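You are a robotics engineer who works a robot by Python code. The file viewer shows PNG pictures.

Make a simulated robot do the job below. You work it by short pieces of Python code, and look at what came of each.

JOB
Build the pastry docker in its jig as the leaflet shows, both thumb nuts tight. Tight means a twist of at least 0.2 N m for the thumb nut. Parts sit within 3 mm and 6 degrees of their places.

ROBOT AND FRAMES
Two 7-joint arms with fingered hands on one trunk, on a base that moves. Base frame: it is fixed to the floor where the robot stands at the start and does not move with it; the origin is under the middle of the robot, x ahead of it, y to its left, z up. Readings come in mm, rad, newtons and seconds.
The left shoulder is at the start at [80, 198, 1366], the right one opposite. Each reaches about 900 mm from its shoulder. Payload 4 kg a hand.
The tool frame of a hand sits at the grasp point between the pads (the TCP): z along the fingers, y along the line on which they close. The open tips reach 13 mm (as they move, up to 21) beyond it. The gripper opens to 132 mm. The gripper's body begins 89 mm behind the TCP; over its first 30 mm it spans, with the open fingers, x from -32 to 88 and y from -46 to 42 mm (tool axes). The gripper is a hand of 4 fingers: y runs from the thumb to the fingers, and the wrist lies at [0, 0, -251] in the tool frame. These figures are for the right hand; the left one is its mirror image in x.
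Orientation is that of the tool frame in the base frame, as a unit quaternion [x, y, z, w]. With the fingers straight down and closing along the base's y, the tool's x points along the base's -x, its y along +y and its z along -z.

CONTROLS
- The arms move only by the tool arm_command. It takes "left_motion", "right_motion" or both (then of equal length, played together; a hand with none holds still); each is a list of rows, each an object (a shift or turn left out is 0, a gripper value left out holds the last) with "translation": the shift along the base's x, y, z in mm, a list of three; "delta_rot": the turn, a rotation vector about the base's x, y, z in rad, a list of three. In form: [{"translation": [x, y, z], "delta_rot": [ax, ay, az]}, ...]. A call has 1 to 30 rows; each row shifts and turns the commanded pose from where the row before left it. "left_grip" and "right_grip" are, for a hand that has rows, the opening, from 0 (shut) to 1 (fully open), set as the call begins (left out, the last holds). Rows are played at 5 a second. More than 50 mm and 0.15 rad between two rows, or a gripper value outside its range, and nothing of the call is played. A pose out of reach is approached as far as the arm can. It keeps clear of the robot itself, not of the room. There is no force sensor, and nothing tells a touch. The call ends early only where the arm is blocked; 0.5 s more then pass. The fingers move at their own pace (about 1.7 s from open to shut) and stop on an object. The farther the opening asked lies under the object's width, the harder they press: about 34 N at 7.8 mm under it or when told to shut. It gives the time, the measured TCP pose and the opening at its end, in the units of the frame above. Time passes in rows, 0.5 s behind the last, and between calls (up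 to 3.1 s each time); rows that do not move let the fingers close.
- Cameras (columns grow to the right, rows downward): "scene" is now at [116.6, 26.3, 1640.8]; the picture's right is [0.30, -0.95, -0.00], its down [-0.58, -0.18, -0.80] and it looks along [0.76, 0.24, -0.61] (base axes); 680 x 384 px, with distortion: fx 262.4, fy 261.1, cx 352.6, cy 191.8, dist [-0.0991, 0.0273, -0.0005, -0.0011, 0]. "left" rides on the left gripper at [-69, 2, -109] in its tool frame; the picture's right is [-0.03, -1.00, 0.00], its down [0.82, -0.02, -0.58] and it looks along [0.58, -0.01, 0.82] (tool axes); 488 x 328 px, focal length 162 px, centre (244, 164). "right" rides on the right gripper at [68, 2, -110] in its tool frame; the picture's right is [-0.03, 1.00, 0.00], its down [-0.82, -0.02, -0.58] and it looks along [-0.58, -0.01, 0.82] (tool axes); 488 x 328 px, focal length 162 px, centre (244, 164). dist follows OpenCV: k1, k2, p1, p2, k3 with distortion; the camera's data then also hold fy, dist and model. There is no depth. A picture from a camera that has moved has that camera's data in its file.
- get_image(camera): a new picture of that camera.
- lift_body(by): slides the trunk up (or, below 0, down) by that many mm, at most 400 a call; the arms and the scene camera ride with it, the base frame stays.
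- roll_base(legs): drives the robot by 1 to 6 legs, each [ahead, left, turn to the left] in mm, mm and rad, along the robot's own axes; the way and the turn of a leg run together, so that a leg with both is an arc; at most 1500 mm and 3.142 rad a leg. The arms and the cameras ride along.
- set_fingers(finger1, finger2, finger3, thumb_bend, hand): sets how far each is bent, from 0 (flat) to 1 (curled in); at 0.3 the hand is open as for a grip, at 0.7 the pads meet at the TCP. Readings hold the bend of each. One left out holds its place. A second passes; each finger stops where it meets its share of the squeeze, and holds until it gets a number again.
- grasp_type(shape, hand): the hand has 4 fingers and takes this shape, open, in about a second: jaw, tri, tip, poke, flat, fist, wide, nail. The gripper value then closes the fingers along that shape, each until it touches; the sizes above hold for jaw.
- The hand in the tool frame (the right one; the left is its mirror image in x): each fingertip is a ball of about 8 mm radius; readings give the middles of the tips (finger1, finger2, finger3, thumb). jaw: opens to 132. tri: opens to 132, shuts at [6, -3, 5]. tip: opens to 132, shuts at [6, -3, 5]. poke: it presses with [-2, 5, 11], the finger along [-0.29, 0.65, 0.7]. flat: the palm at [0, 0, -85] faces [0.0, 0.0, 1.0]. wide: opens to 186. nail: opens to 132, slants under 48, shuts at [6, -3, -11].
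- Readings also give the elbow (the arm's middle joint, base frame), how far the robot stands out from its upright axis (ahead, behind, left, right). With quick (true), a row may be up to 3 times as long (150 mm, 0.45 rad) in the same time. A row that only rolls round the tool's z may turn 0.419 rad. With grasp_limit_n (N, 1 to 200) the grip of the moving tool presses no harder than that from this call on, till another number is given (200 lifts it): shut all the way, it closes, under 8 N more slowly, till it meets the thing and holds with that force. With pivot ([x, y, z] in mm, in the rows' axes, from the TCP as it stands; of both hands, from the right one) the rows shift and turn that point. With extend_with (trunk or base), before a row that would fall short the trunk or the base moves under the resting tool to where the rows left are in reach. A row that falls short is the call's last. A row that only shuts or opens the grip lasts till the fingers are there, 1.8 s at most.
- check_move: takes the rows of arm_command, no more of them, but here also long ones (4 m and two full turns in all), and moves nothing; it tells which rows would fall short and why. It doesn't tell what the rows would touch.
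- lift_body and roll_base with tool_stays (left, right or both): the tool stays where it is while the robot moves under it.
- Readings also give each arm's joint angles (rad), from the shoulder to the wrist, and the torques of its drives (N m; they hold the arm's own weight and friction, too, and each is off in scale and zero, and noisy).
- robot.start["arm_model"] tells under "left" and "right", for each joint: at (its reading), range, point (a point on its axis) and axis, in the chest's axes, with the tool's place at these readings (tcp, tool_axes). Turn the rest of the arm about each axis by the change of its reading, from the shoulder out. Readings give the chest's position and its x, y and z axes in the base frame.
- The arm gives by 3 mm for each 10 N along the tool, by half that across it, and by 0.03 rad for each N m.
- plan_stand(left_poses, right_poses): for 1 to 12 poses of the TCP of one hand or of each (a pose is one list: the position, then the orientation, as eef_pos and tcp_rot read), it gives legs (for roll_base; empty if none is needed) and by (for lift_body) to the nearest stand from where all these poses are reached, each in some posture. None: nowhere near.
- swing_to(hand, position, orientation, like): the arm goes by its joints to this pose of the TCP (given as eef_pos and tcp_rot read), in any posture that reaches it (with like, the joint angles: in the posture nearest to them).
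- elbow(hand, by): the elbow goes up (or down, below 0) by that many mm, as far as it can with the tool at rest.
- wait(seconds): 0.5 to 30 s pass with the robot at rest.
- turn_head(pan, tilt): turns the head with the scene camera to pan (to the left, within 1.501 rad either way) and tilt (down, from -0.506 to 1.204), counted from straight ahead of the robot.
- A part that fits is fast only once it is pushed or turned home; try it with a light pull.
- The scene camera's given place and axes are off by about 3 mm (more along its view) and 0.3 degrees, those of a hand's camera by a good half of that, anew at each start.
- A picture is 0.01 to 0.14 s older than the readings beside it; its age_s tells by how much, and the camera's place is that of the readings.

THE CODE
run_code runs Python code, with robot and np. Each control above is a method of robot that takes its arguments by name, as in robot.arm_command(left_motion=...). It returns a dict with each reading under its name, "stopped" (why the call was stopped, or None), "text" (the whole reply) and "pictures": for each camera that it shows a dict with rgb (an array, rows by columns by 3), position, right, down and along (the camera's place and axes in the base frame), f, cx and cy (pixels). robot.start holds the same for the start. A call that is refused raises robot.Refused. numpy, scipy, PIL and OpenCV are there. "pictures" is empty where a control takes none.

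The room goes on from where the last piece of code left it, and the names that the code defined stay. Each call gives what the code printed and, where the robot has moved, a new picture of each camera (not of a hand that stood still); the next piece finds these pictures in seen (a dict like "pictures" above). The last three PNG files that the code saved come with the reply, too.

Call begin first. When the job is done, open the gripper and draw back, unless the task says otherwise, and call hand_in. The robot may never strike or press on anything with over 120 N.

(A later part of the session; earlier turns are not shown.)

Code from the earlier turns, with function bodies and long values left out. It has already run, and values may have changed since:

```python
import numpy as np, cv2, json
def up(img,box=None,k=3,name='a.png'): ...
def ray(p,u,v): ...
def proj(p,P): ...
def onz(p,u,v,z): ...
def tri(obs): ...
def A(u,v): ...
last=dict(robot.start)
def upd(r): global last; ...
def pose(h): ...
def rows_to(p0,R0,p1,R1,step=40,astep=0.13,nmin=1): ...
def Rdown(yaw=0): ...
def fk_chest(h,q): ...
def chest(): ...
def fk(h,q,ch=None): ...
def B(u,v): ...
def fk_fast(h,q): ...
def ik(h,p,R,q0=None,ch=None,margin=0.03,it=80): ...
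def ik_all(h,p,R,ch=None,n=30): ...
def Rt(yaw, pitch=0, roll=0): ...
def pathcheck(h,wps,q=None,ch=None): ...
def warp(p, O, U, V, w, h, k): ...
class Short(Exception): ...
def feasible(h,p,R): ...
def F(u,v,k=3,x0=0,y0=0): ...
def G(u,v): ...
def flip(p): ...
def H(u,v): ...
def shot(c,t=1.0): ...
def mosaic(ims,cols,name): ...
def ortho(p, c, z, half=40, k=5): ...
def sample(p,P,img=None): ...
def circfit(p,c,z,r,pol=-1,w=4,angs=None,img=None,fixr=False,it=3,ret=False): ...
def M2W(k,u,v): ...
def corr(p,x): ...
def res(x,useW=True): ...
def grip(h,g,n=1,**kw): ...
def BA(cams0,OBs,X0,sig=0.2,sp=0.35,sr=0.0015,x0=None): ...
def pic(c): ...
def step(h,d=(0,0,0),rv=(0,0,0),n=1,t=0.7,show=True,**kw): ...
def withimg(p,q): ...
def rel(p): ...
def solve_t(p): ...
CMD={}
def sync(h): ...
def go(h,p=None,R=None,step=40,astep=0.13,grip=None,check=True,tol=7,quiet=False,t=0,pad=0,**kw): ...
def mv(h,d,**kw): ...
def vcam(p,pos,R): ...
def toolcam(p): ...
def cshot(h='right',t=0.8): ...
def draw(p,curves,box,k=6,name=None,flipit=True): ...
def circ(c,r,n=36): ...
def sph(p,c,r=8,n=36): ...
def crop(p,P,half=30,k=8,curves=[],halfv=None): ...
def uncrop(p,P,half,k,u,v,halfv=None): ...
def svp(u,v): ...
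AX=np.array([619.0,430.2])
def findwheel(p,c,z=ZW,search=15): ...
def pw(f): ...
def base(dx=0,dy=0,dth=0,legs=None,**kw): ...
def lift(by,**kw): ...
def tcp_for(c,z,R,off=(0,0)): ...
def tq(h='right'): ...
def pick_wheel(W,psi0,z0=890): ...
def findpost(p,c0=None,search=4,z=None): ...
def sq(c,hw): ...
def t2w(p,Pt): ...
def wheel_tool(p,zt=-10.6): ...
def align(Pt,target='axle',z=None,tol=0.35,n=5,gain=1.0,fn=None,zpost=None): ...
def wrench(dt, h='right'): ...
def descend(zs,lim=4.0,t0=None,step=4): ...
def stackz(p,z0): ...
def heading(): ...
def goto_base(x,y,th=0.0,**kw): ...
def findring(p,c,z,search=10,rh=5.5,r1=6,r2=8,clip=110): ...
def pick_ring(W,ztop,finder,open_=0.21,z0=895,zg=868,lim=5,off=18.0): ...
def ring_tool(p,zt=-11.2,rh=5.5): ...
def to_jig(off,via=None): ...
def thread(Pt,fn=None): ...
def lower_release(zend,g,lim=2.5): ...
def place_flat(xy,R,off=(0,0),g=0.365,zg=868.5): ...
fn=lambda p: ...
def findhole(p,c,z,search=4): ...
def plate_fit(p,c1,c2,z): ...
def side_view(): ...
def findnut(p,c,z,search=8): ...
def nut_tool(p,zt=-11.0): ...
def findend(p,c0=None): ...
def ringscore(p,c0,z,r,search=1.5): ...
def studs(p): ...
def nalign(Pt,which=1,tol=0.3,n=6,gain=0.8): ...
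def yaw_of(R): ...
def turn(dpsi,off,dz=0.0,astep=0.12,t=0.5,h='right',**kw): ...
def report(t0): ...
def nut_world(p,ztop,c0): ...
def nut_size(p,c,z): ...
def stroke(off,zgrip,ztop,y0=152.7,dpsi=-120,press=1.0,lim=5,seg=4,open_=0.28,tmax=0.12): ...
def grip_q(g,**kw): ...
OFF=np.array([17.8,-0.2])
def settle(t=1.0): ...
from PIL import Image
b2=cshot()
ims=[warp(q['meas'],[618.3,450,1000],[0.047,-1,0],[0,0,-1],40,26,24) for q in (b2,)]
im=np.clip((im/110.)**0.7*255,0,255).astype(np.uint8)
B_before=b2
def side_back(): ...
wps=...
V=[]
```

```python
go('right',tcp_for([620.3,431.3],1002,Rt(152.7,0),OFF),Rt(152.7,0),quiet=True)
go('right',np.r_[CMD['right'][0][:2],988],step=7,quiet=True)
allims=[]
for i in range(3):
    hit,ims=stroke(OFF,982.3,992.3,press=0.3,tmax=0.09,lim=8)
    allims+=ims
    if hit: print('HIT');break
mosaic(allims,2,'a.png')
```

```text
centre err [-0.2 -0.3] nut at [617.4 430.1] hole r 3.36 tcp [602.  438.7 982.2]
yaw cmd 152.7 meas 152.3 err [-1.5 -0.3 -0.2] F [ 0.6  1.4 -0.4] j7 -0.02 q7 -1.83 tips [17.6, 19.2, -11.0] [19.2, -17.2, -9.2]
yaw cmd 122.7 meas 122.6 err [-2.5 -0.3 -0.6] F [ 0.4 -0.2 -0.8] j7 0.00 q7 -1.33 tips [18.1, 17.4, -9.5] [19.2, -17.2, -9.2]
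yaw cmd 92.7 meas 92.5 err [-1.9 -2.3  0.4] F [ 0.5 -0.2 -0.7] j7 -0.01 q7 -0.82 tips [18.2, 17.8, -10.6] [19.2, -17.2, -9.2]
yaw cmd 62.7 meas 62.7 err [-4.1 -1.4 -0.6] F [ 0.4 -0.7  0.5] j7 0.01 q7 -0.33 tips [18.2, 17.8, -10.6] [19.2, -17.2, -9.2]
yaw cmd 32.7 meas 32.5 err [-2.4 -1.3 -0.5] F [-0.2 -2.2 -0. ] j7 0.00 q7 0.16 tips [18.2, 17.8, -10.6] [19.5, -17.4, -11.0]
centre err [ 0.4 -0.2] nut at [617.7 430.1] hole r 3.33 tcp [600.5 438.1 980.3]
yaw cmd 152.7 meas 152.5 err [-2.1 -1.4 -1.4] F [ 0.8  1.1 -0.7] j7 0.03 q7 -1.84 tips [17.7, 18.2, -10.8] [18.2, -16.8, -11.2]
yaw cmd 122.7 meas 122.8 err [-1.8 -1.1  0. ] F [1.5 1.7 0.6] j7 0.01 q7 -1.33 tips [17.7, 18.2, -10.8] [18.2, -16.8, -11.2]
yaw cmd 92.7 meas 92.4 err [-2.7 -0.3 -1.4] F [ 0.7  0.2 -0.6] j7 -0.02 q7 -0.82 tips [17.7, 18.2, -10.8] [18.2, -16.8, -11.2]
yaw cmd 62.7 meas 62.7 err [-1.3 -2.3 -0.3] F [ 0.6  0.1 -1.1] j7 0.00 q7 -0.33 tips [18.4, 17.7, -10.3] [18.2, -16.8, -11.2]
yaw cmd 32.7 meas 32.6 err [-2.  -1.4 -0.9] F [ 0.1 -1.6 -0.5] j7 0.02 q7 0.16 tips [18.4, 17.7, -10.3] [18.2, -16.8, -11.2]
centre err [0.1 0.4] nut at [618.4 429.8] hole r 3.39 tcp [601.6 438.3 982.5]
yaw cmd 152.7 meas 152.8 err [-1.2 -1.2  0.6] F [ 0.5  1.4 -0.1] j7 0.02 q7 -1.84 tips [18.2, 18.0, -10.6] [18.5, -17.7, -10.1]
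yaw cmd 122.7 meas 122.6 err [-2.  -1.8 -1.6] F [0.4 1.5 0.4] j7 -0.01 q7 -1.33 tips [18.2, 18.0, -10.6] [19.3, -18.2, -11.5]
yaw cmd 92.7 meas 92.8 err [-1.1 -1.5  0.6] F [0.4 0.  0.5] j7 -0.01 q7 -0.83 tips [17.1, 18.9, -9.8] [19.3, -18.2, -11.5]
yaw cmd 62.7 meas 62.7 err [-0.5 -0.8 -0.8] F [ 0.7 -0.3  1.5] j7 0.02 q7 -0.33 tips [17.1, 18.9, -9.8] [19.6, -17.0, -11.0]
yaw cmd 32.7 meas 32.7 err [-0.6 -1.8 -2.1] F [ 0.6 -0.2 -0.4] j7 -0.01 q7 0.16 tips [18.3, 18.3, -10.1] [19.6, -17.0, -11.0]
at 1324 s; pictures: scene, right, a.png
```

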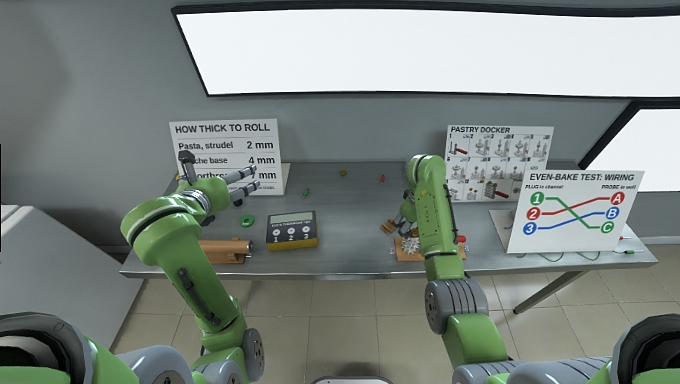

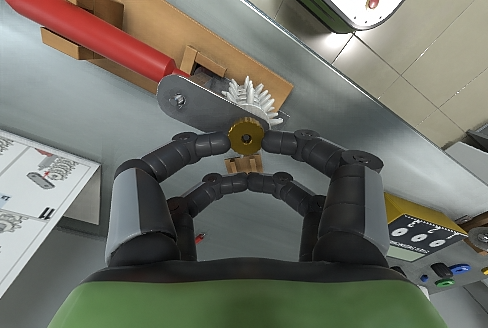

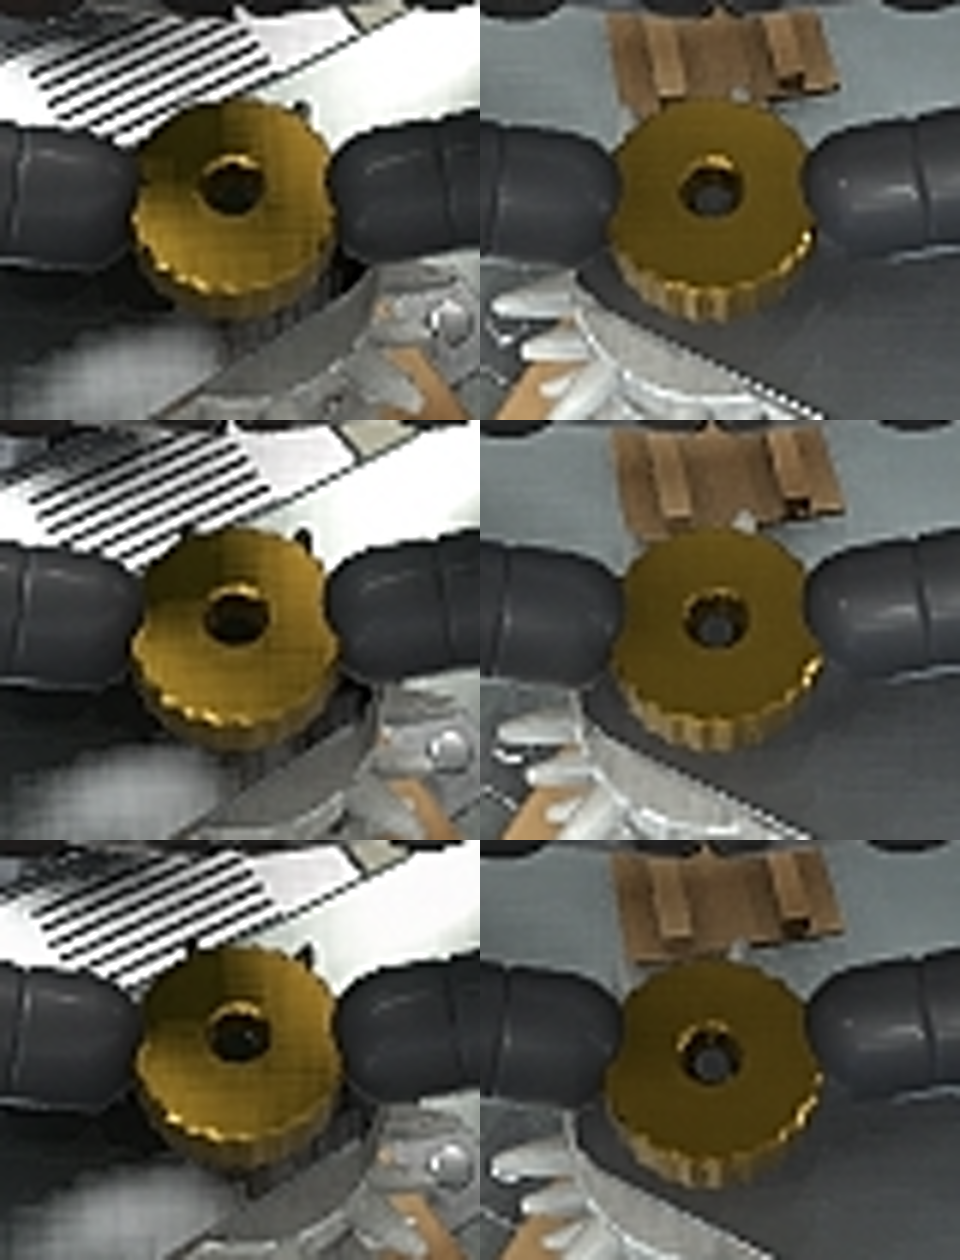

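```python
def release_up():
    grip_q(0.28);settle(0.5)
    go('right',np.r_[CMD['right'][0][:2],1000],step=10,quiet=True)
    go('right',np.r_[CMD['right'][0][:2],1030],step=20,quiet=True)
def low_view(y=418):
    side_view()
    go('right',[665,415,1042],Rt(0,58),quiet=True)
    go('right',[676,y,1026],Rt(0,64),quiet=True)
    return cshot()
def sv(q,k=11):
    im=warp(q['meas'],[617.4,455,1003],[0.047,-1,0],[0,0,-1],100,36,k).astype(float)
    return np.clip((im/140.)**0.8*255,0,255).astype(np.uint8)
release_up()
b3=low_view()
Image.fromarray(np.vstack([sv(B_before,12),sv(b3,12)])).save('a.png')
```

```text
at 1335 s; pictures: scene, right, a.png
```

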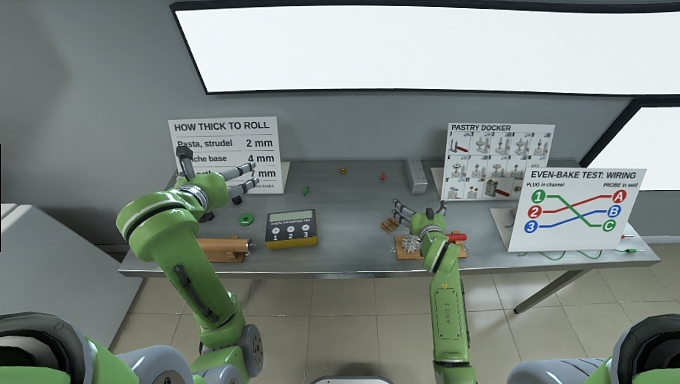

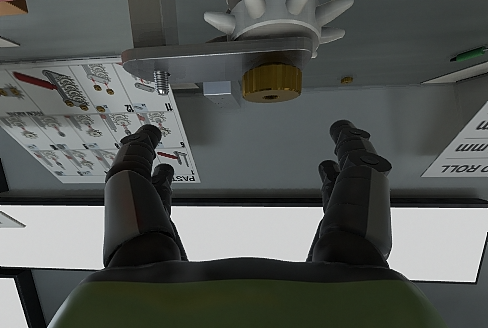

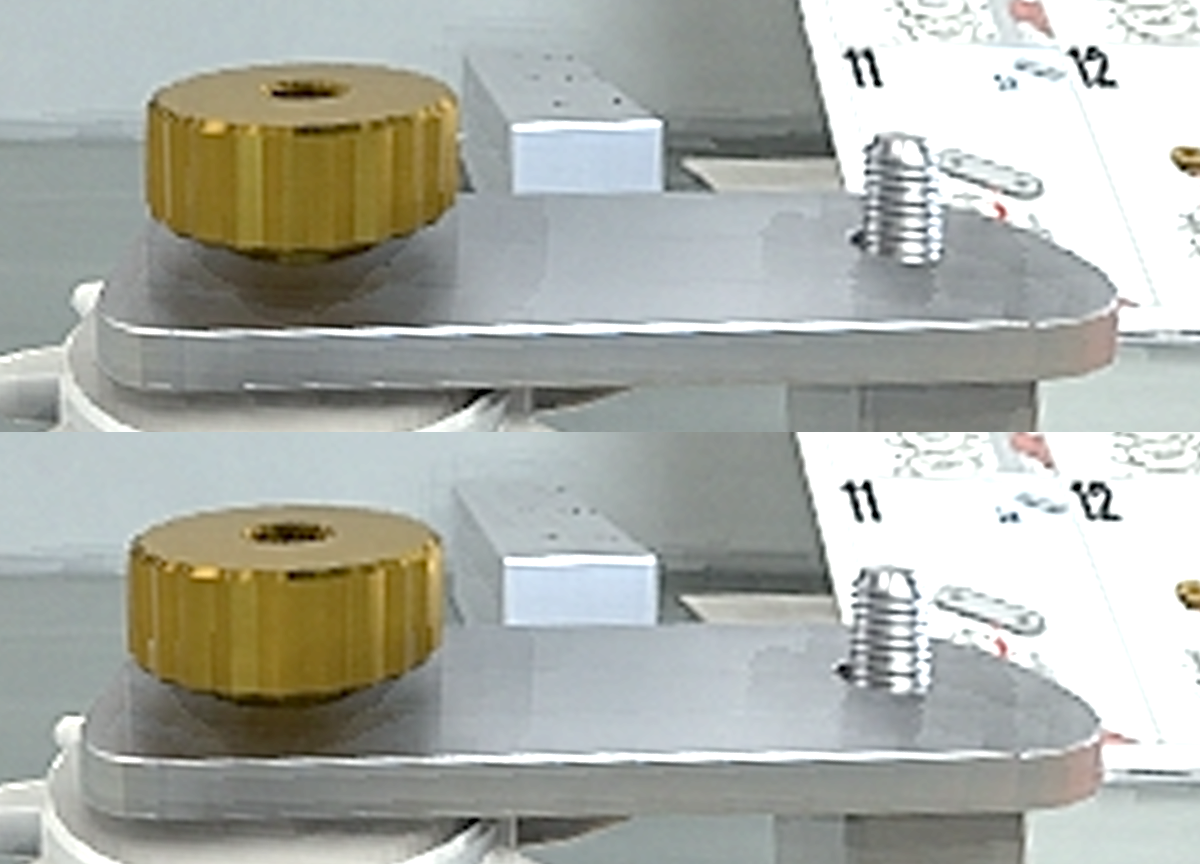

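```python
def to_nut(xy,y0=152.7,off=OFF):
    go('right',tcp_for(xy,1025,Rt(92.7,0),off),Rt(92.7,0),quiet=True,grip=0.28)
    go('right',tcp_for(xy,1015,Rt(y0,0),off),Rt(y0,0),quiet=True)
    go('right',tcp_for(xy,1002,Rt(y0,0),off),Rt(y0,0),quiet=True)
    f=findnut(cshot(),xy,991.5,search=6);print('nut',f['c'],f['rh'],f['e'])
    assert np.linalg.norm(f['c']-np.array(xy))<4
    go('right',tcp_for(f['c'],997,Rt(y0,0),off),Rt(y0,0),quiet=True)
    go('right',np.r_[CMD['right'][0][:2],988],step=7,quiet=True)
side_back()
to_nut([620.3,431.3])
allims=[]
for i in range(4):
    hit,ims=stroke(OFF,982.2,991.5,press=0.2,tmax=0.08,lim=8)
    allims+=ims
    if hit: print('HIT');break
mosaic(allims[-4:],2,'a.png')
```

```text
nut [620.8 431.9] 3.3112631447785623 0.10166369390111497
centre err [0.5 0.2] nut at [618.1 429.1] hole r 3.38 tcp [601.7 437.7 982.5]
yaw cmd 152.7 meas 152.5 err [-3.1 -2.   0.5] F [ 0.6  1.  -0.2] j7 0.01 q7 -1.82 tips [17.4, 16.9, -11.1] [19.2, -16.4, -10.3]
yaw cmd 122.7 meas 122.8 err [-3.2 -0.4 -0.3] F [1.  1.2 1.4] j7 0.01 q7 -1.31 tips [17.4, 16.9, -11.1] [19.0, -16.9, -12.1]
yaw cmd 92.7 meas 92.5 err [-3.8 -1.5  1.1] F [ 0.4 -0.2  0.5] j7 -0.01 q7 -0.81 tips [17.4, 16.9, -11.1] [18.9, -16.0, -10.1]
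yaw cmd 62.7 meas 62.7 err [-2.8 -1.4  0.8] F [-0.5 -1.4  0.9] j7 0.01 q7 -0.30 tips [18.3, 18.1, -10.0] [19.1, -17.9, -11.4]
yaw cmd 32.7 meas 32.5 err [-3.9 -3.1  1.5] F [-0.1 -1.4  0.8] j7 0.02 q7 0.18 tips [18.3, 18.1, -10.0] [19.1, -17.9, -11.4]
centre err [-0.5 -0.6] nut at [617.6 430.3] hole r 3.35 tcp [601.8 437.8 983. ]
yaw cmd 152.7 meas 152.5 err [-2.6 -1.5 -0.9] F [ 1.1  1.9 -1.2] j7 0.04 q7 -1.81 tips [17.5, 19.4, -11.4] [19.6, -16.4, -10.9]
yaw cmd 122.7 meas 122.6 err [-3.4 -1.6  0.7] F [ 0.7  0.8 -0.9] j7 0.01 q7 -1.30 tips [17.5, 19.4, -11.4] [19.6, -16.4, -10.9]
yaw cmd 92.7 meas 92.8 err [-3.2 -1.5  0.3] F [ 0.6 -0.2 -0.6] j7 0.06 q7 -0.80 tips [17.5, 19.4, -11.4] [17.5, -15.9, -11.1]
yaw cmd 62.7 meas 62.8 err [-3.1 -1.   0.2] F [ 0.9 -0.6 -1. ] j7 0.07 q7 -0.30 tips [17.5, 19.4, -11.4] [20.0, -16.4, -10.5]
yaw cmd 32.7 meas 32.8 err [-4.  -1.1  0.1] F [ 0.2 -0.4  0.4] j7 0.02 q7 0.18 tips [17.5, 19.4, -11.4] [18.5, -17.3, -11.1]
centre err [0.4 0.7] nut at [618.6 430.7] hole r 3.34 tcp [601.1 437.4 982.7]
yaw cmd 152.7 meas 152.5 err [-3.7 -1.1  1.5] F [0.7 1.3 1. ] j7 -0.03 q7 -1.82 tips [18.3, 18.3, -11.6] [19.0, -18.4, -10.6]
yaw cmd 122.7 meas 122.9 err [-1.9 -0.5  0.5] F [ 1.1  1.5 -0.5] j7 0.12 q7 -1.31 tips [18.3, 18.3, -11.6] [18.8, -16.9, -10.8]
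HIT
at 1396 s; pictures: scene, right, a.png
```

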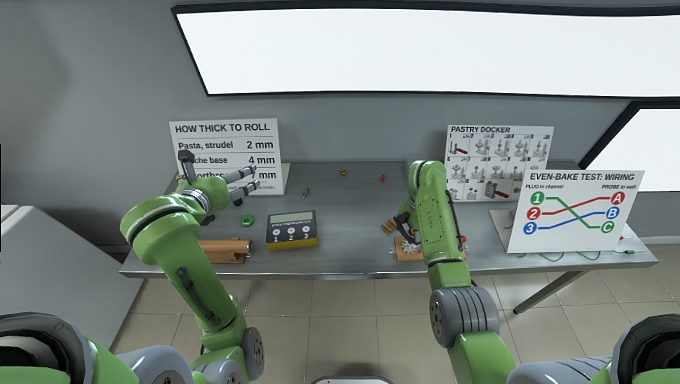

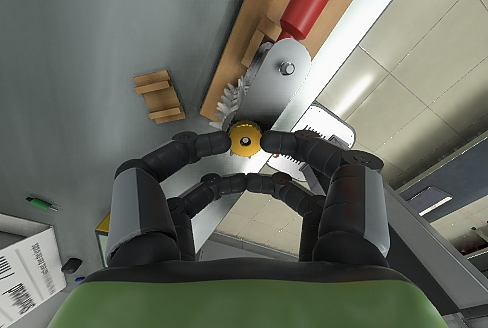

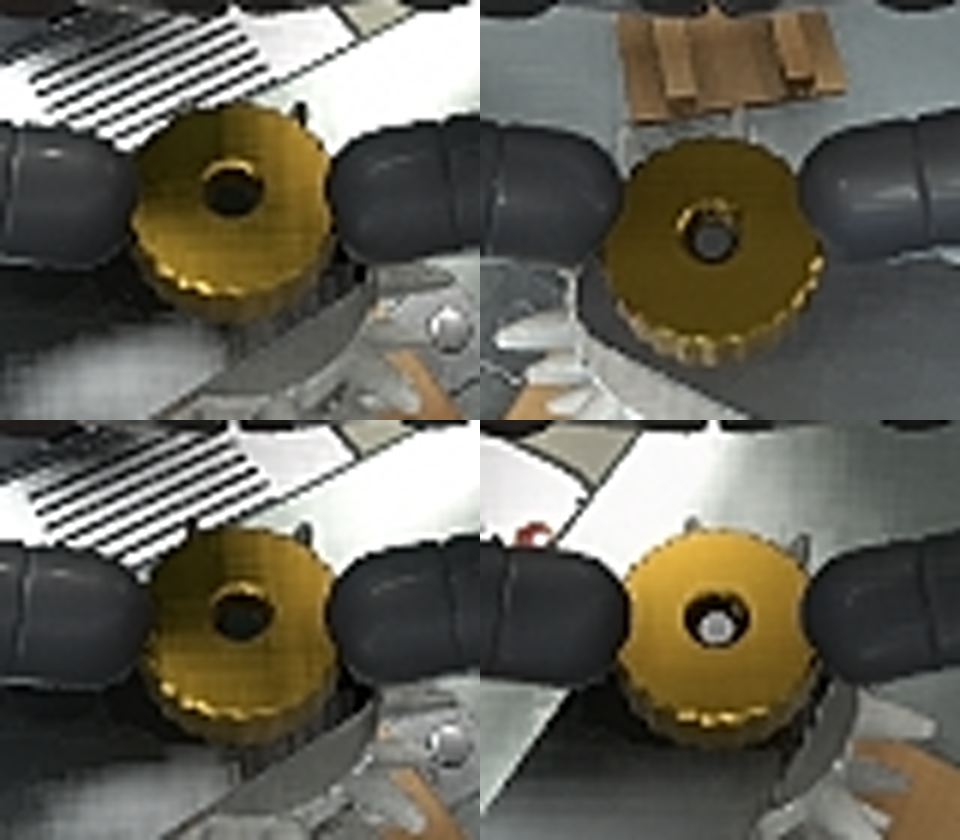

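```python
def tqm(n=4):
    a=[]
    for i in range(n):
        settle(0.5);a.append(tq())
    return np.mean(a,0),np.std(a,0)
def nut_torque(T,T0,off):
    F=wrench(T-T0);R=CMD['right'][1];Ft=R.inv().apply(F[:3])
    return (T-T0)[6],Ft
grip_q(0.28);settle(0.5)
turn(142.7-yaw_of(CMD['right'][1]),OFF)
for i in range(3):
    pv=CMD['right'][0]+CMD['right'][1].apply([OFF[0],OFF[1],0])
    p=cshot();f=findnut(p,pv,991,search=4);d=f['c']-pv[:2];print(d)
    if np.linalg.norm(d)<0.5:break
    mv('right',np.r_[0.8*d,0],quiet=True)
T0,s0=tqm(6);print(np.round(T0,3).tolist(),np.round(s0,3).tolist())
grip_q(0.0,grasp_limit_n=8);settle(1.0)
i0=draw(cshot(t=0),[],(205,105,285,175),6)
T,s=tqm();print('8N',nut_torque(T,T0,OFF),last['right_fingertips'])
grip_q(0.0,grasp_limit_n=25);settle(1.0)
i1=draw(cshot(t=0),[],(205,105,285,175),6)
T,s=tqm();print('25N',nut_torque(T,T0,OFF),last['right_fingertips'])
mosaic([i0,i1],2,'a.png')
```

```text
[0.4 0.3]
[0.063, 14.132, 11.153, 6.795, -0.118, -0.043, -0.01] [0.031, 0.023, 0.065, 0.05, 0.007, 0.012, 0.006]
8N (np.float64(-0.012500000000000002), array([-0.3, -1.2, -0.1])) [[18.2, 18.0, -10.8], [-18.8, 5.8, -11.4], [-17.4, -6.4, -12.4], [18.2, -16.9, -9.6]]
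25N (np.float64(-0.105), array([ 0.3,  0.9, -0.9])) [[18.2, 18.0, -10.8], [-18.6, 5.3, -11.5], [-17.6, -4.7, -12.4], [16.5, -15.8, -9.7]]
at 1412 s; pictures: scene, right, a.png
```

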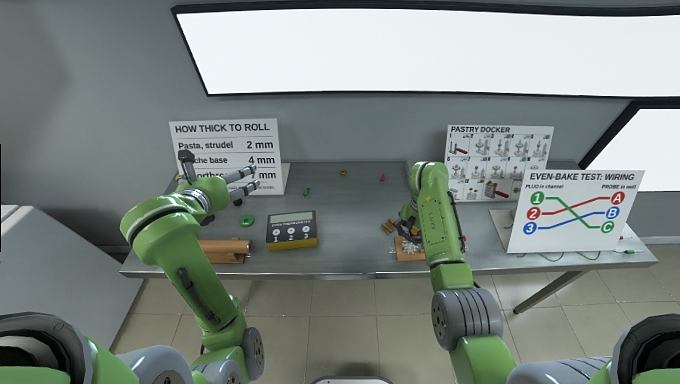

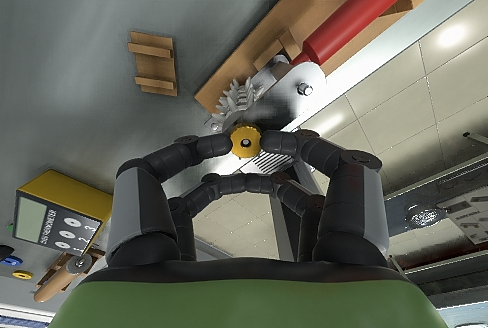

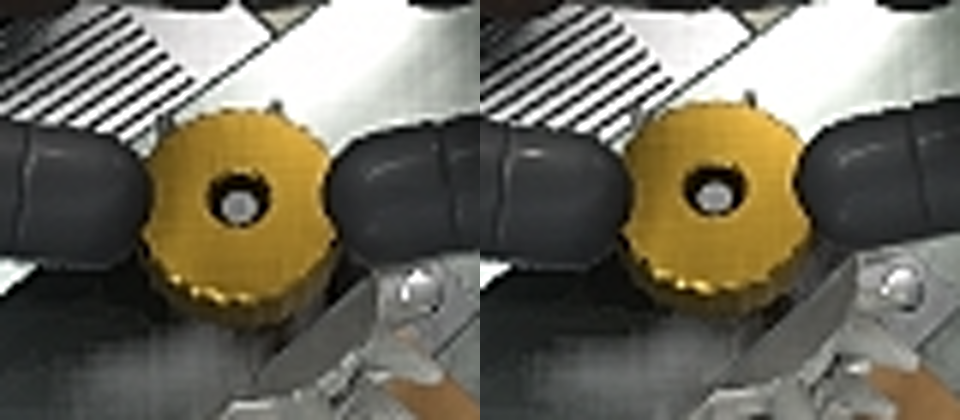

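```python
def tighten(off,T0,step=-5,n=8,target=0.33):
    ims=[]
    for k in range(n):
        turn(step,off);T,s=tqm(3);j,Ft=nut_torque(T,T0,off)
        p,R=pose('right')
        print('yaw %.1f meas %.1f j7 %.3f'%(yaw_of(CMD['right'][1]),yaw_of(R),j),'Ft',Ft,'tips',last['right_fingertips'][0],last['right_fingertips'][3],'dT',np.round(T-T0,2).tolist())
        ims.append(draw(cshot(t=0),[],(205,105,285,175),4))
        if j>target: break
    return j,ims
j,ims=tighten(OFF,T0,n=6)
mosaic(ims,3,'a.png')
```

```text
yaw 137.7 meas 137.8 j7 -0.013 Ft [-0.5 -1.1 -0.2] tips [18.3, 17.7, -9.8] [18.9, -15.6, -10.4] dT [0.49, -0.38, -0.27, -0.14, -0.28, -0.1, -0.01]
yaw 132.7 meas 133.1 j7 0.140 Ft [ 0.8 -1.3 -1.5] tips [18.3, 17.7, -9.8] [18.9, -15.6, -10.4] dT [0.22, -1.37, -1.09, -0.8, -0.01, 0.2, 0.14]
yaw 127.7 meas 128.2 j7 0.150 Ft [ 0.9 -1.2 -1.8] tips [18.3, 17.7, -9.8] [18.9, -15.6, -10.4] dT [0.18, -1.43, -1.26, -0.86, 0.06, 0.24, 0.15]
yaw 122.7 meas 123.2 j7 0.153 Ft [ 0.8 -1.6 -1.5] tips [18.3, 17.4, -10.7] [18.9, -15.6, -10.4] dT [0.19, -1.38, -1.22, -0.84, 0.01, 0.26, 0.15]
yaw 117.7 meas 118.1 j7 0.170 Ft [ 0.8 -1.2 -1.7] tips [18.3, 17.4, -10.7] [18.9, -15.6, -10.4] dT [0.06, -1.17, -1.26, -0.83, 0.1, 0.26, 0.17]
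yaw 112.7 meas 113.4 j7 0.180 Ft [ 0.6 -1.5 -1.7] tips [18.3, 17.4, -10.7] [18.9, -15.6, -10.4] dT [0.14, -1.07, -1.3, -0.87, 0.05, 0.25, 0.18]
at 1428 s; pictures: scene, right, a.png
```

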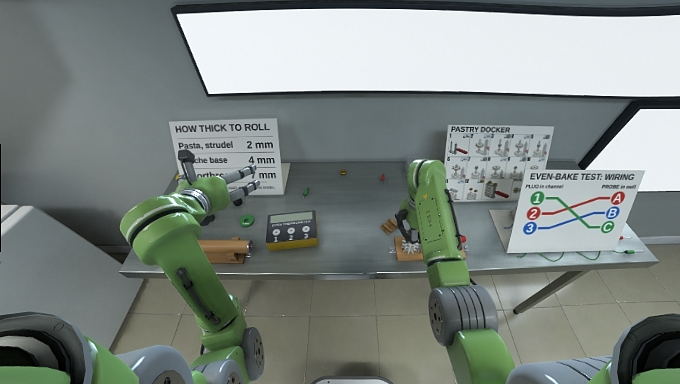

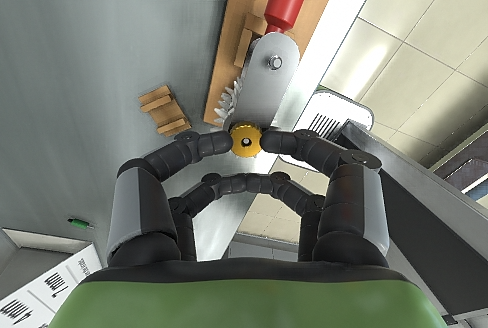

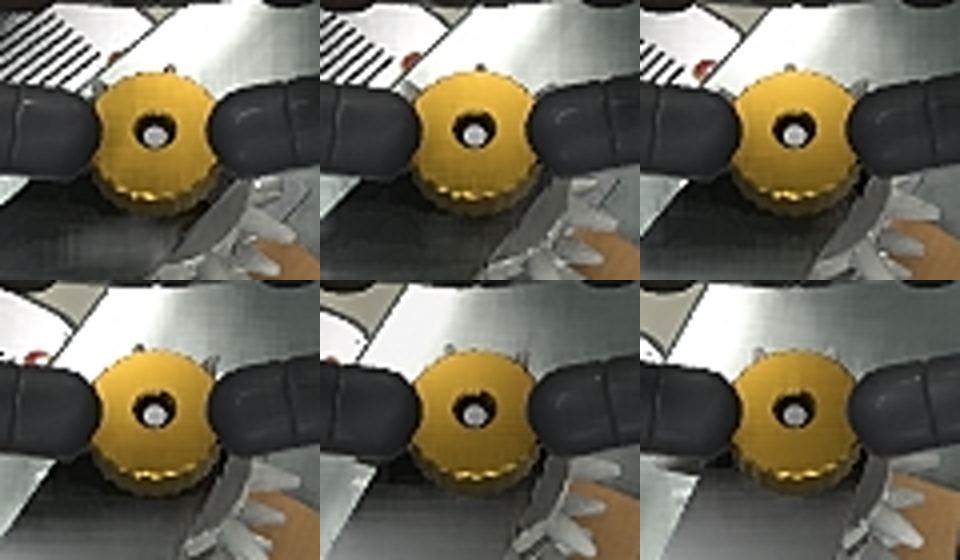

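```python
j,ims=tighten(OFF,T0,step=-10,n=7,target=0.34)
mosaic(ims,4,'a.png')
```

```text
yaw 102.7 meas 103.2 j7 0.217 Ft [ 0.6 -1.5 -1.8] tips [18.3, 17.4, -10.7] [18.9, -15.6, -10.4] dT [0.0, -1.04, -1.43, -0.87, 0.14, 0.31, 0.22]
yaw 92.7 meas 93.3 j7 0.243 Ft [ 0.6 -2.1 -1.8] tips [18.3, 17.4, -10.7] [18.9, -15.6, -10.4] dT [-0.08, -1.12, -1.53, -1.05, 0.2, 0.42, 0.24]
yaw 82.7 meas 83.2 j7 0.287 Ft [ 1.1 -2.  -2.6] tips [16.7, 17.9, -9.6] [18.9, -15.6, -10.4] dT [-0.35, -1.24, -1.9, -1.21, 0.42, 0.51, 0.29]
yaw 72.7 meas 73.3 j7 0.320 Ft [ 0.5 -2.2 -4.1] tips [17.8, 18.0, -11.2] [18.9, -15.6, -10.4] dT [-0.26, -2.05, -2.6, -1.62, 0.36, 0.49, 0.32]
yaw 62.7 meas 63.3 j7 0.343 Ft [ 0.9 -2.3 -2. ] tips [17.5, 18.7, -9.5] [18.9, -15.6, -10.4] dT [-0.6, -0.48, -1.63, -0.95, 0.55, 0.56, 0.34]
at 1443 s; pictures: scene, right, a.png
```

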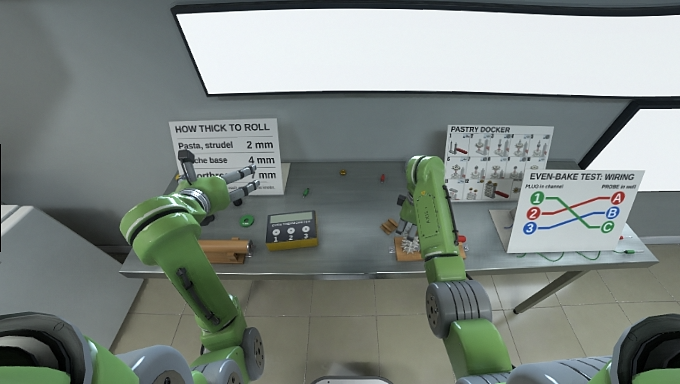

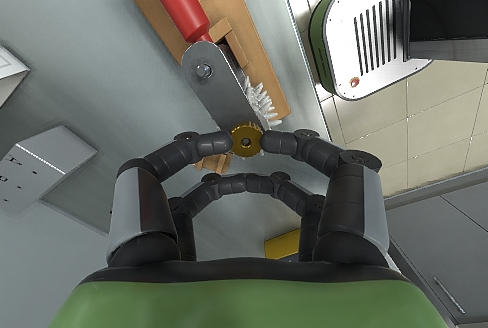

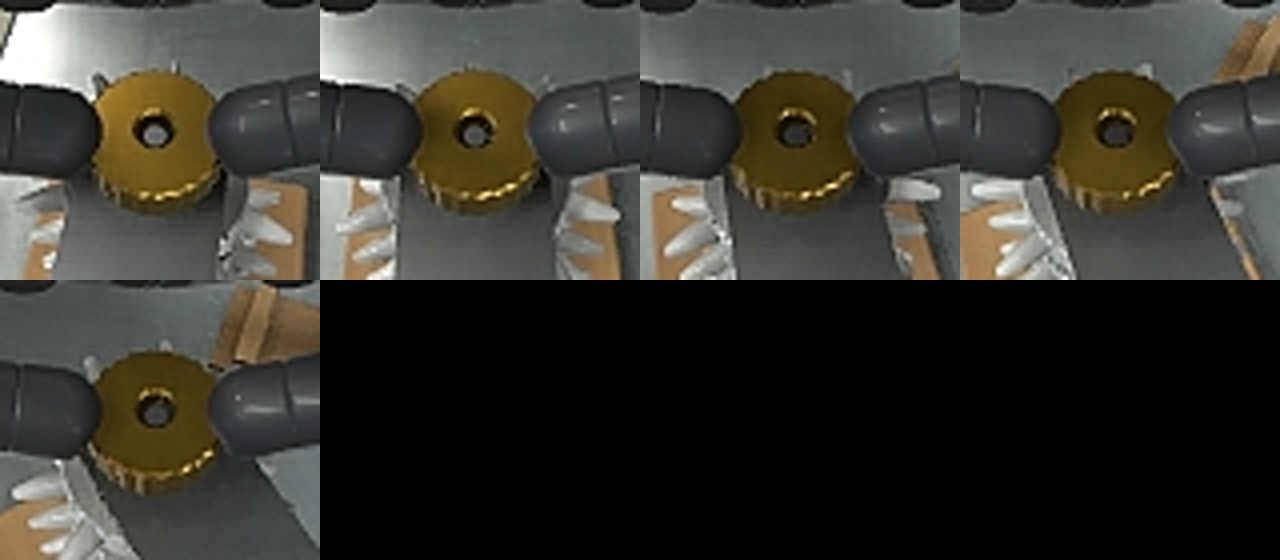

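```python
j,ims=tighten(OFF,T0,step=-7,n=1,target=0.34)
Tl,_=tqm(6)
grip_q(0.28);settle(0.8)
Tf,_=tqm(6)
print('loaded-free',np.round(Tl-Tf,3).tolist(),nut_torque(Tl,Tf,OFF))
# 6D wrench
def wrench6(dt,h='right'):
    c,C=chest();pp,RR,pts,ax=fk_fast(h,np.array(last[h+'_joint angles']))
    J=np.vstack([C@np.cross(ax,pp-pts).T/1000,C@ax.T])
    w=1/np.array([0.15,0.35,0.2,0.15,0.05,0.05,0.02])
    return -np.linalg.lstsq(J.T*w[:,None],dt*w,rcond=None)[0]
W=wrench6(Tl-Tf);print(np.round(W,3).tolist())
r=CMD['right'][1].apply([OFF[0],OFF[1],0])/1000
print('torque about nut axis',W[5]-np.cross(r,W[:3])[2])
```

```text
yaw 55.7 meas 56.6 j7 0.390 Ft [ 0.5 -3.  -1.9] tips [17.5, 18.7, -9.5] [18.9, -15.6, -10.4] dT [-0.68, -0.56, -1.76, -1.1, 0.63, 0.7, 0.39]
loaded-free [-0.725, -2.328, -1.457, -1.112, 0.655, 0.705, 0.368] (np.float64(0.36833333333333335), array([ 0.4, -3.3, -2.1]))
[2.352, -2.11, 3.494, -0.24, 0.505, 0.366]
torque about nut axis 0.30989218907958777
at 1455 s; pictures: scene, right
```

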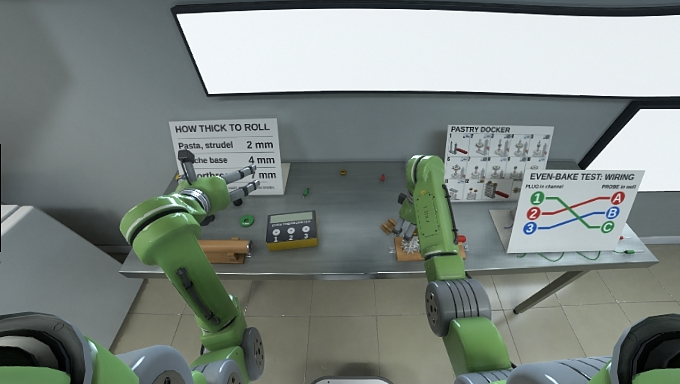

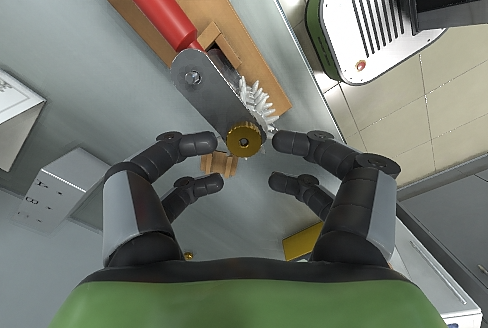

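```python
release_up()
b4=low_view()
Image.fromarray(np.vstack([sv(b3,12),sv(b4,12)])).save('a.png')
```

```text
at 1465 s; pictures: scene, right, a.png
```

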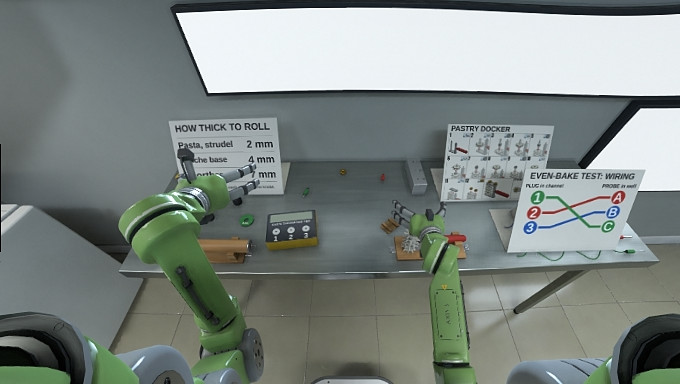

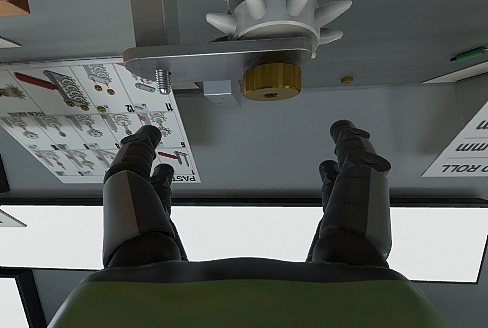

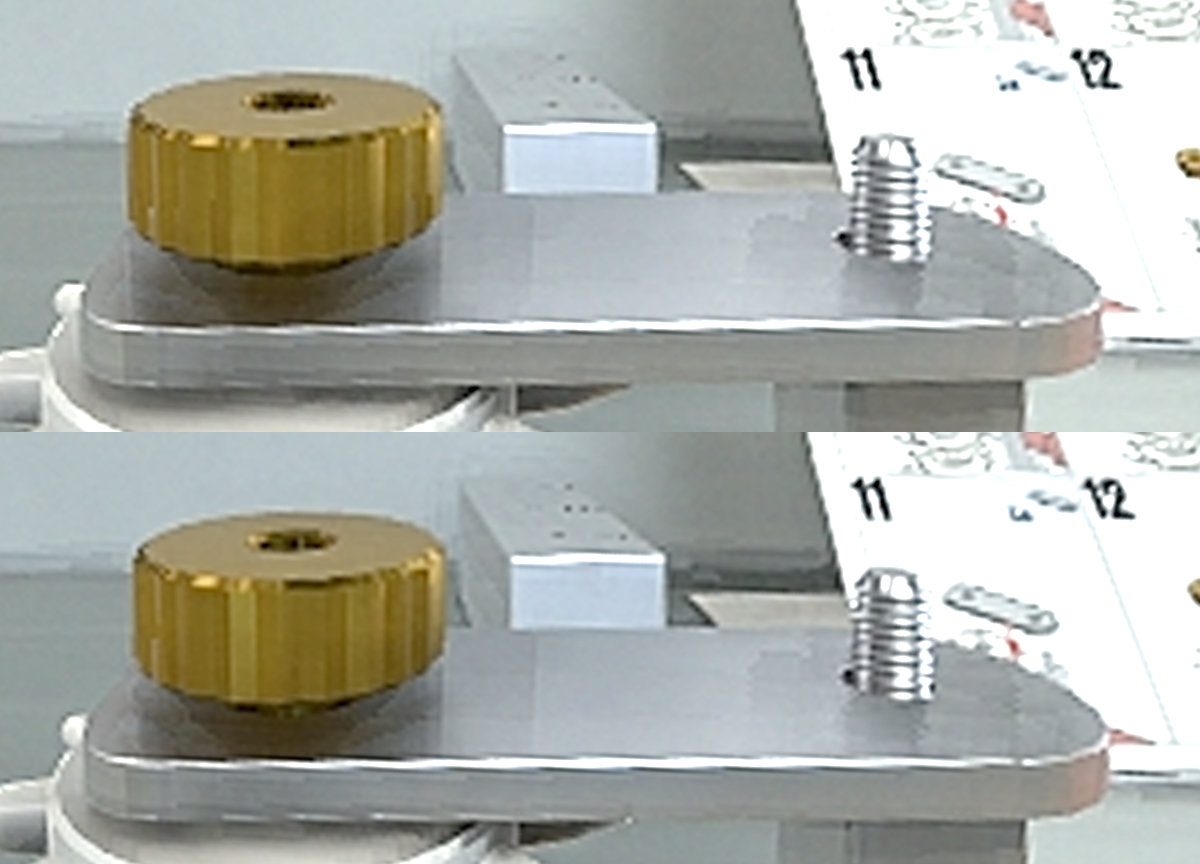

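```python
side_back()
RP=Rt(0,12)
go('right',[600,408,1050],RP,quiet=True,grip=0.28)
goto_base(70,868)
goto_base(230,868)
print(last['text'][:300])
```

```text
base [71.8, 862.8, 0.025] chest [73.7, 860.3, 1418.3] R [ 604.9  661.8 1052.2] L [ 570.  1169.6 1257.3] [554.0, 275.0, 382.0, 288.0]
base [232.1, 864.9, 0.022] chest [232.3, 866.8, 1416.8] R [ 762.6  664.6 1051.3] L [ 729.7 1175.  1258.6] [554.0, 275.0, 383.0, 287.0]
t: 1478.3
left_eef_pos: [729.7, 1175.0, 1258.6]
left_tcp_rot: [-0.09, 0.862, 0.051, 0.497]
left_grip_width: 132.1
left_shape: jaw
left_bend: [0.3, 0.3, 0.3, 0.3]
left_fingertips: [[-18.2, 74.3, 5.4], [17.8, 74.1, 5.4], [18.0, -73.7, 5.3], [-17.6, -74.2, 5.2]]
left_joint angles: [0.274, 0.099, 0.199,
at 1478 s; pictures: scene, right, left
```

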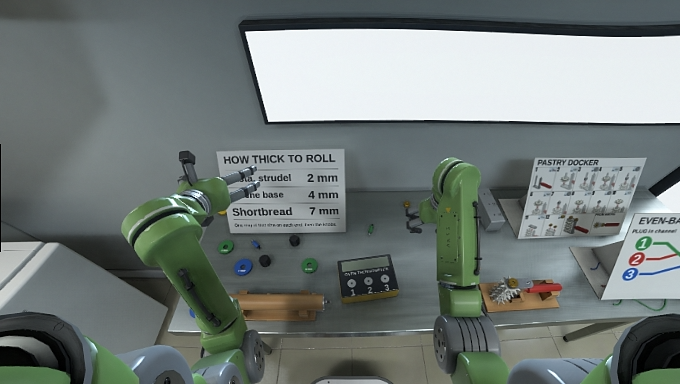

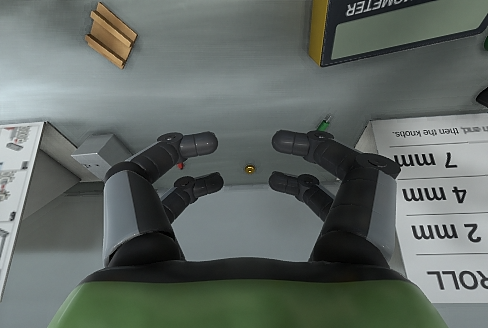

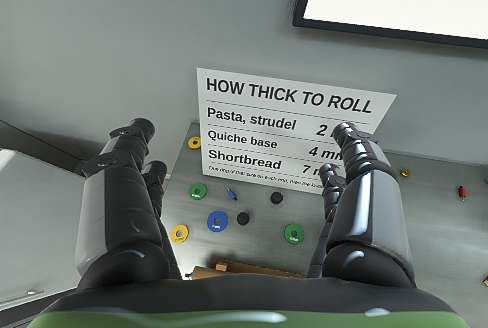

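```python
p=cshot();P=onz(p,250,168,880);print(P)
go('right',[770,668,960],RP,quiet=True)
p=cshot();f=findnut(p,P[:2],880,search=15);print(f)
print(robot.plan_stand(right_poses=[[1000,670,866]+list(RP.as_quat())]))
Image.fromarray(draw(p,[],(220,140,280,190),12)).save('a.png') if isinstance(draw(p,[],(220,140,280,190),12),np.ndarray) else draw(p,[],(220,140,280,190),12).save('a.png')
```

```text
[973.9 673.1 880. ]
{'c': array([982.4, 673.4]), 'c0': array([980.9, 673.6]), 'rh': np.float64(3.1247823873628935), 'e': np.float64(0.20689233914605062), 'sc': 53.544456481933594}
{'stopped': None, 'text': 'legs: [[150.0, 0.0, 0.0]]\nby: -100.0', 'legs': [[150.0, 0.0, 0.0]], 'by': -100.0, 'pictures': {}}
at 1481 s; pictures: scene, right, a.png
```

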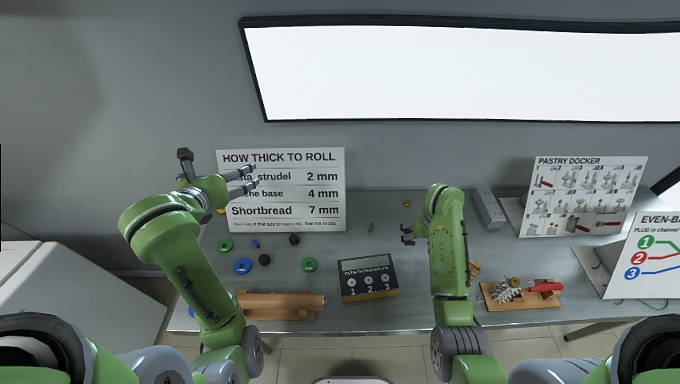

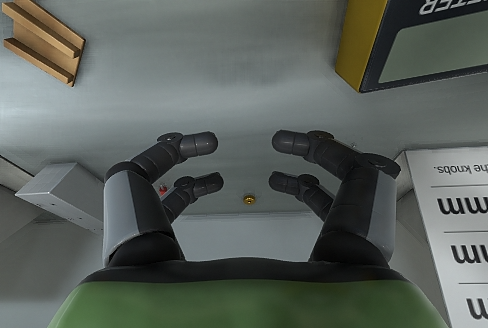

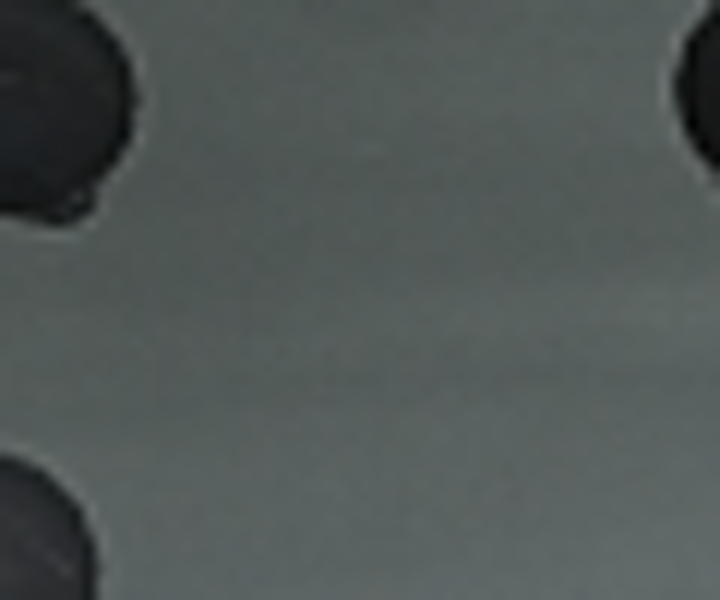

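```python
c,C=chest()
for bx in (290,310,330,350):
    for cz in (1415,1380):
        ch=(np.array([bx+2,c[1],cz]),C)
        for pt in (12,):
            q,ep,er=ik('right',[1000,673,868],Rt(0,pt),None,ch)
            pp,RR,pts,ax=fk_fast('right',q)
            print(bx,cz,pt,round(ep,1),round(er,3),np.round(q,2).tolist(),'elbow',np.round(ch[0]+C@pts[3]),'wrist',np.round(ch[0]+C@pts[5]))
s=pic('scene')
print(onz(s,350,332,870),onz(s,420,329,870), onz(s,400,190,870))
```

```text
290 1415 12 1.2 0.003 [0.02, 1.09, -0.21, 0.33, 2.82, 1.16, 1.26] elbow [ 674.  672. 1257.] wrist [ 946.  673. 1114.]
290 1380 12 0.0 0.0 [0.02, 0.83, 0.05, 0.57, 2.72, 1.47, 1.15] elbow [ 649.  672. 1187.] wrist [ 948.  673. 1114.]
310 1415 12 0.0 0.0 [0.02, 0.75, 0.05, 0.61, 2.74, 1.41, 1.17] elbow [ 653.  672. 1200.] wrist [ 948.  673. 1114.]
310 1380 12 0.0 0.0 [0.02, 0.66, 0.16, 0.72, 2.67, 1.59, 1.11] elbow [ 644.  672. 1159.] wrist [ 948.  673. 1114.]
330 1415 12 0.0 0.0 [0.02, 0.6, 0.14, 0.75, 2.7, 1.52, 1.13] elbow [ 647.  672. 1175.] wrist [ 948.  673. 1114.]
330 1380 12 0.0 0.0 [0.02, 0.54, 0.23, 0.84, 2.64, 1.67, 1.07] elbow [ 642.  672. 1140.] wrist [ 948.  673. 1114.]
350 1415 12 0.0 0.0 [0.02, 0.48, 0.2, 0.87, 2.67, 1.59, 1.1] elbow [ 644.  672. 1158.] wrist [ 948.  673. 1114.]
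350 1380 12 0.0 0.0 [0.02, 0.43, 0.29, 0.94, 2.61, 1.74, 1.04] elbow [ 641.  672. 1124.] wrist [ 948.  673. 1114.]
[517.2 880.5 870. ] [527.5 681.9 870. ] [1058.6  692.1  870. ]
at 1481 s; pictures: none, as the robot has not moved
```

```python
t_=last['t']
r=goto_base(320,868);print(r['stopped'],last['t']-t_)
go('right',[900,673,930],RP,quiet=True)
go('right',[960,673,905],RP,quiet=True)
p=cshot();f=findnut(p,[982,673],879.5,search=10);print(f)
u=proj(p,np.r_[f['c'],877]);print(u)
u=np.array(u).ravel()
mosaic([draw(p,[],(int(u[0])-30,int(u[1])-25,int(u[0])+30,int(u[1])+25),14)],1,'a.png')
```

```text
base [320.5, 871.0, 0.025] chest [322.1, 870.3, 1410.7] R [859.7 671.1 960.6] L [ 818.1 1178.2 1258.4] [562.0, 275.0, 383.0, 286.0]
None 2.900000000000091
{'c': array([981.5, 671.3]), 'c0': array([981.2, 671.2]), 'rh': np.float64(3.226450396576657), 'e': np.float64(0.13268724558713096), 'sc': 73.58474731445312}
[[243.5 151.7]]
at 1487 s; pictures: scene, right, left, a.png
```

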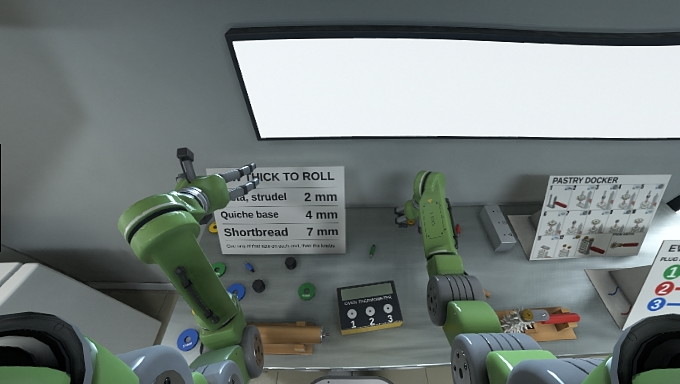

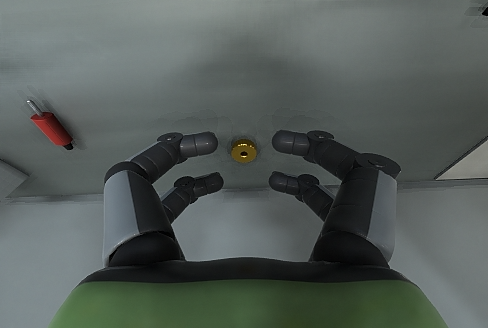

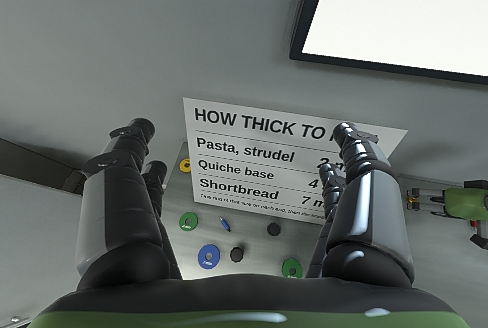

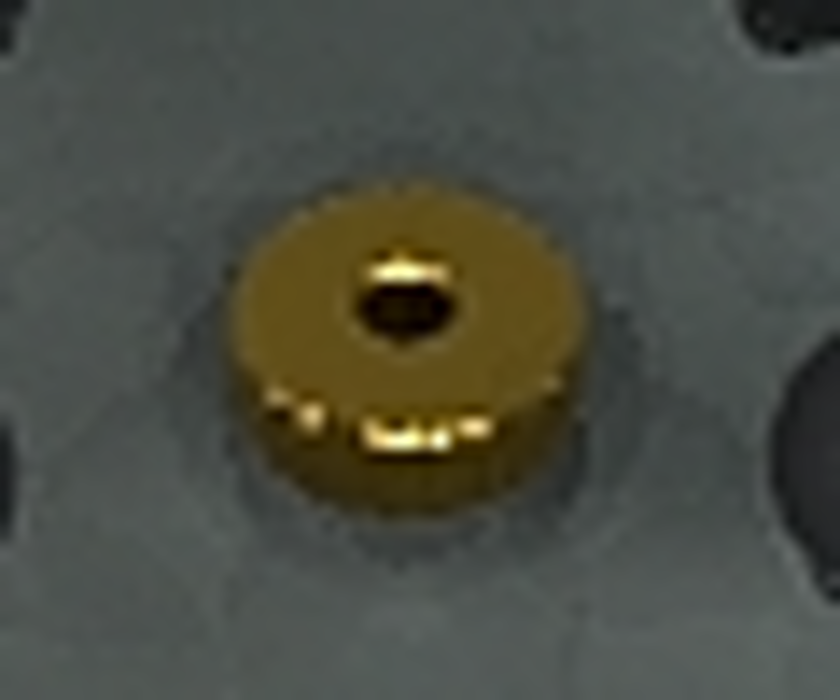

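```python
RP=Rt(0,8)
def tcp3(xy,zpair,R,off=(17.8,-0.2),zc=-7):
    a=R.apply([off[0],off[1],zc]);b_=R.apply([off[0],off[1],0])
    return np.array([xy[0]-a[0],xy[1]-a[1],zpair-b_[2]])
W=f['c']
go('right',tcp3(W,895,RP),RP,step=15,quiet=True)
p=cshot();f=findnut(p,W,879.3,search=6);print(f);W=f['c']
go('right',tcp3(W,883,RP),RP,step=8,quiet=True)
p=cshot();f=findnut(p,W,879.3,search=4);print(f);assert np.linalg.norm(f['c']-W)<3;W=(W+2*f['c'])/3
t0=tq()
go('right',tcp3(W,873,RP),RP,step=5,quiet=True,t=0.5);print(wrench(tq()-t0))
p=cshot(t=0);f=findnut(p,W,879.3,search=3);print(f);W=(W+2*f['c'])/3
print(pose('right')[0],CMD['right'][0])
mosaic([draw(p,[],(195,105,295,195),9)],1,'a.png')
```

```text
{'c': array([981.7, 671.1]), 'c0': array([981.7, 671. ]), 'rh': np.float64(3.3570859717634636), 'e': np.float64(0.08489420616663987), 'sc': 64.77272033691406}
{'c': array([980.6, 671. ]), 'c0': array([980.5, 670.9]), 'rh': np.float64(3.4102484430973643), 'e': np.float64(0.09831040546041714), 'sc': 61.728851318359375}
[0.1 0.1 0. ]
{'c': array([981.1, 671.6]), 'c0': array([981. , 671.3]), 'rh': np.float64(3.415154361224017), 'e': np.float64(0.10415166544587559), 'sc': 63.32548522949219}
[1003.4  672.4  874. ] [999.6 671.3 875.5]
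at 1493 s; pictures: scene, right, a.png
```

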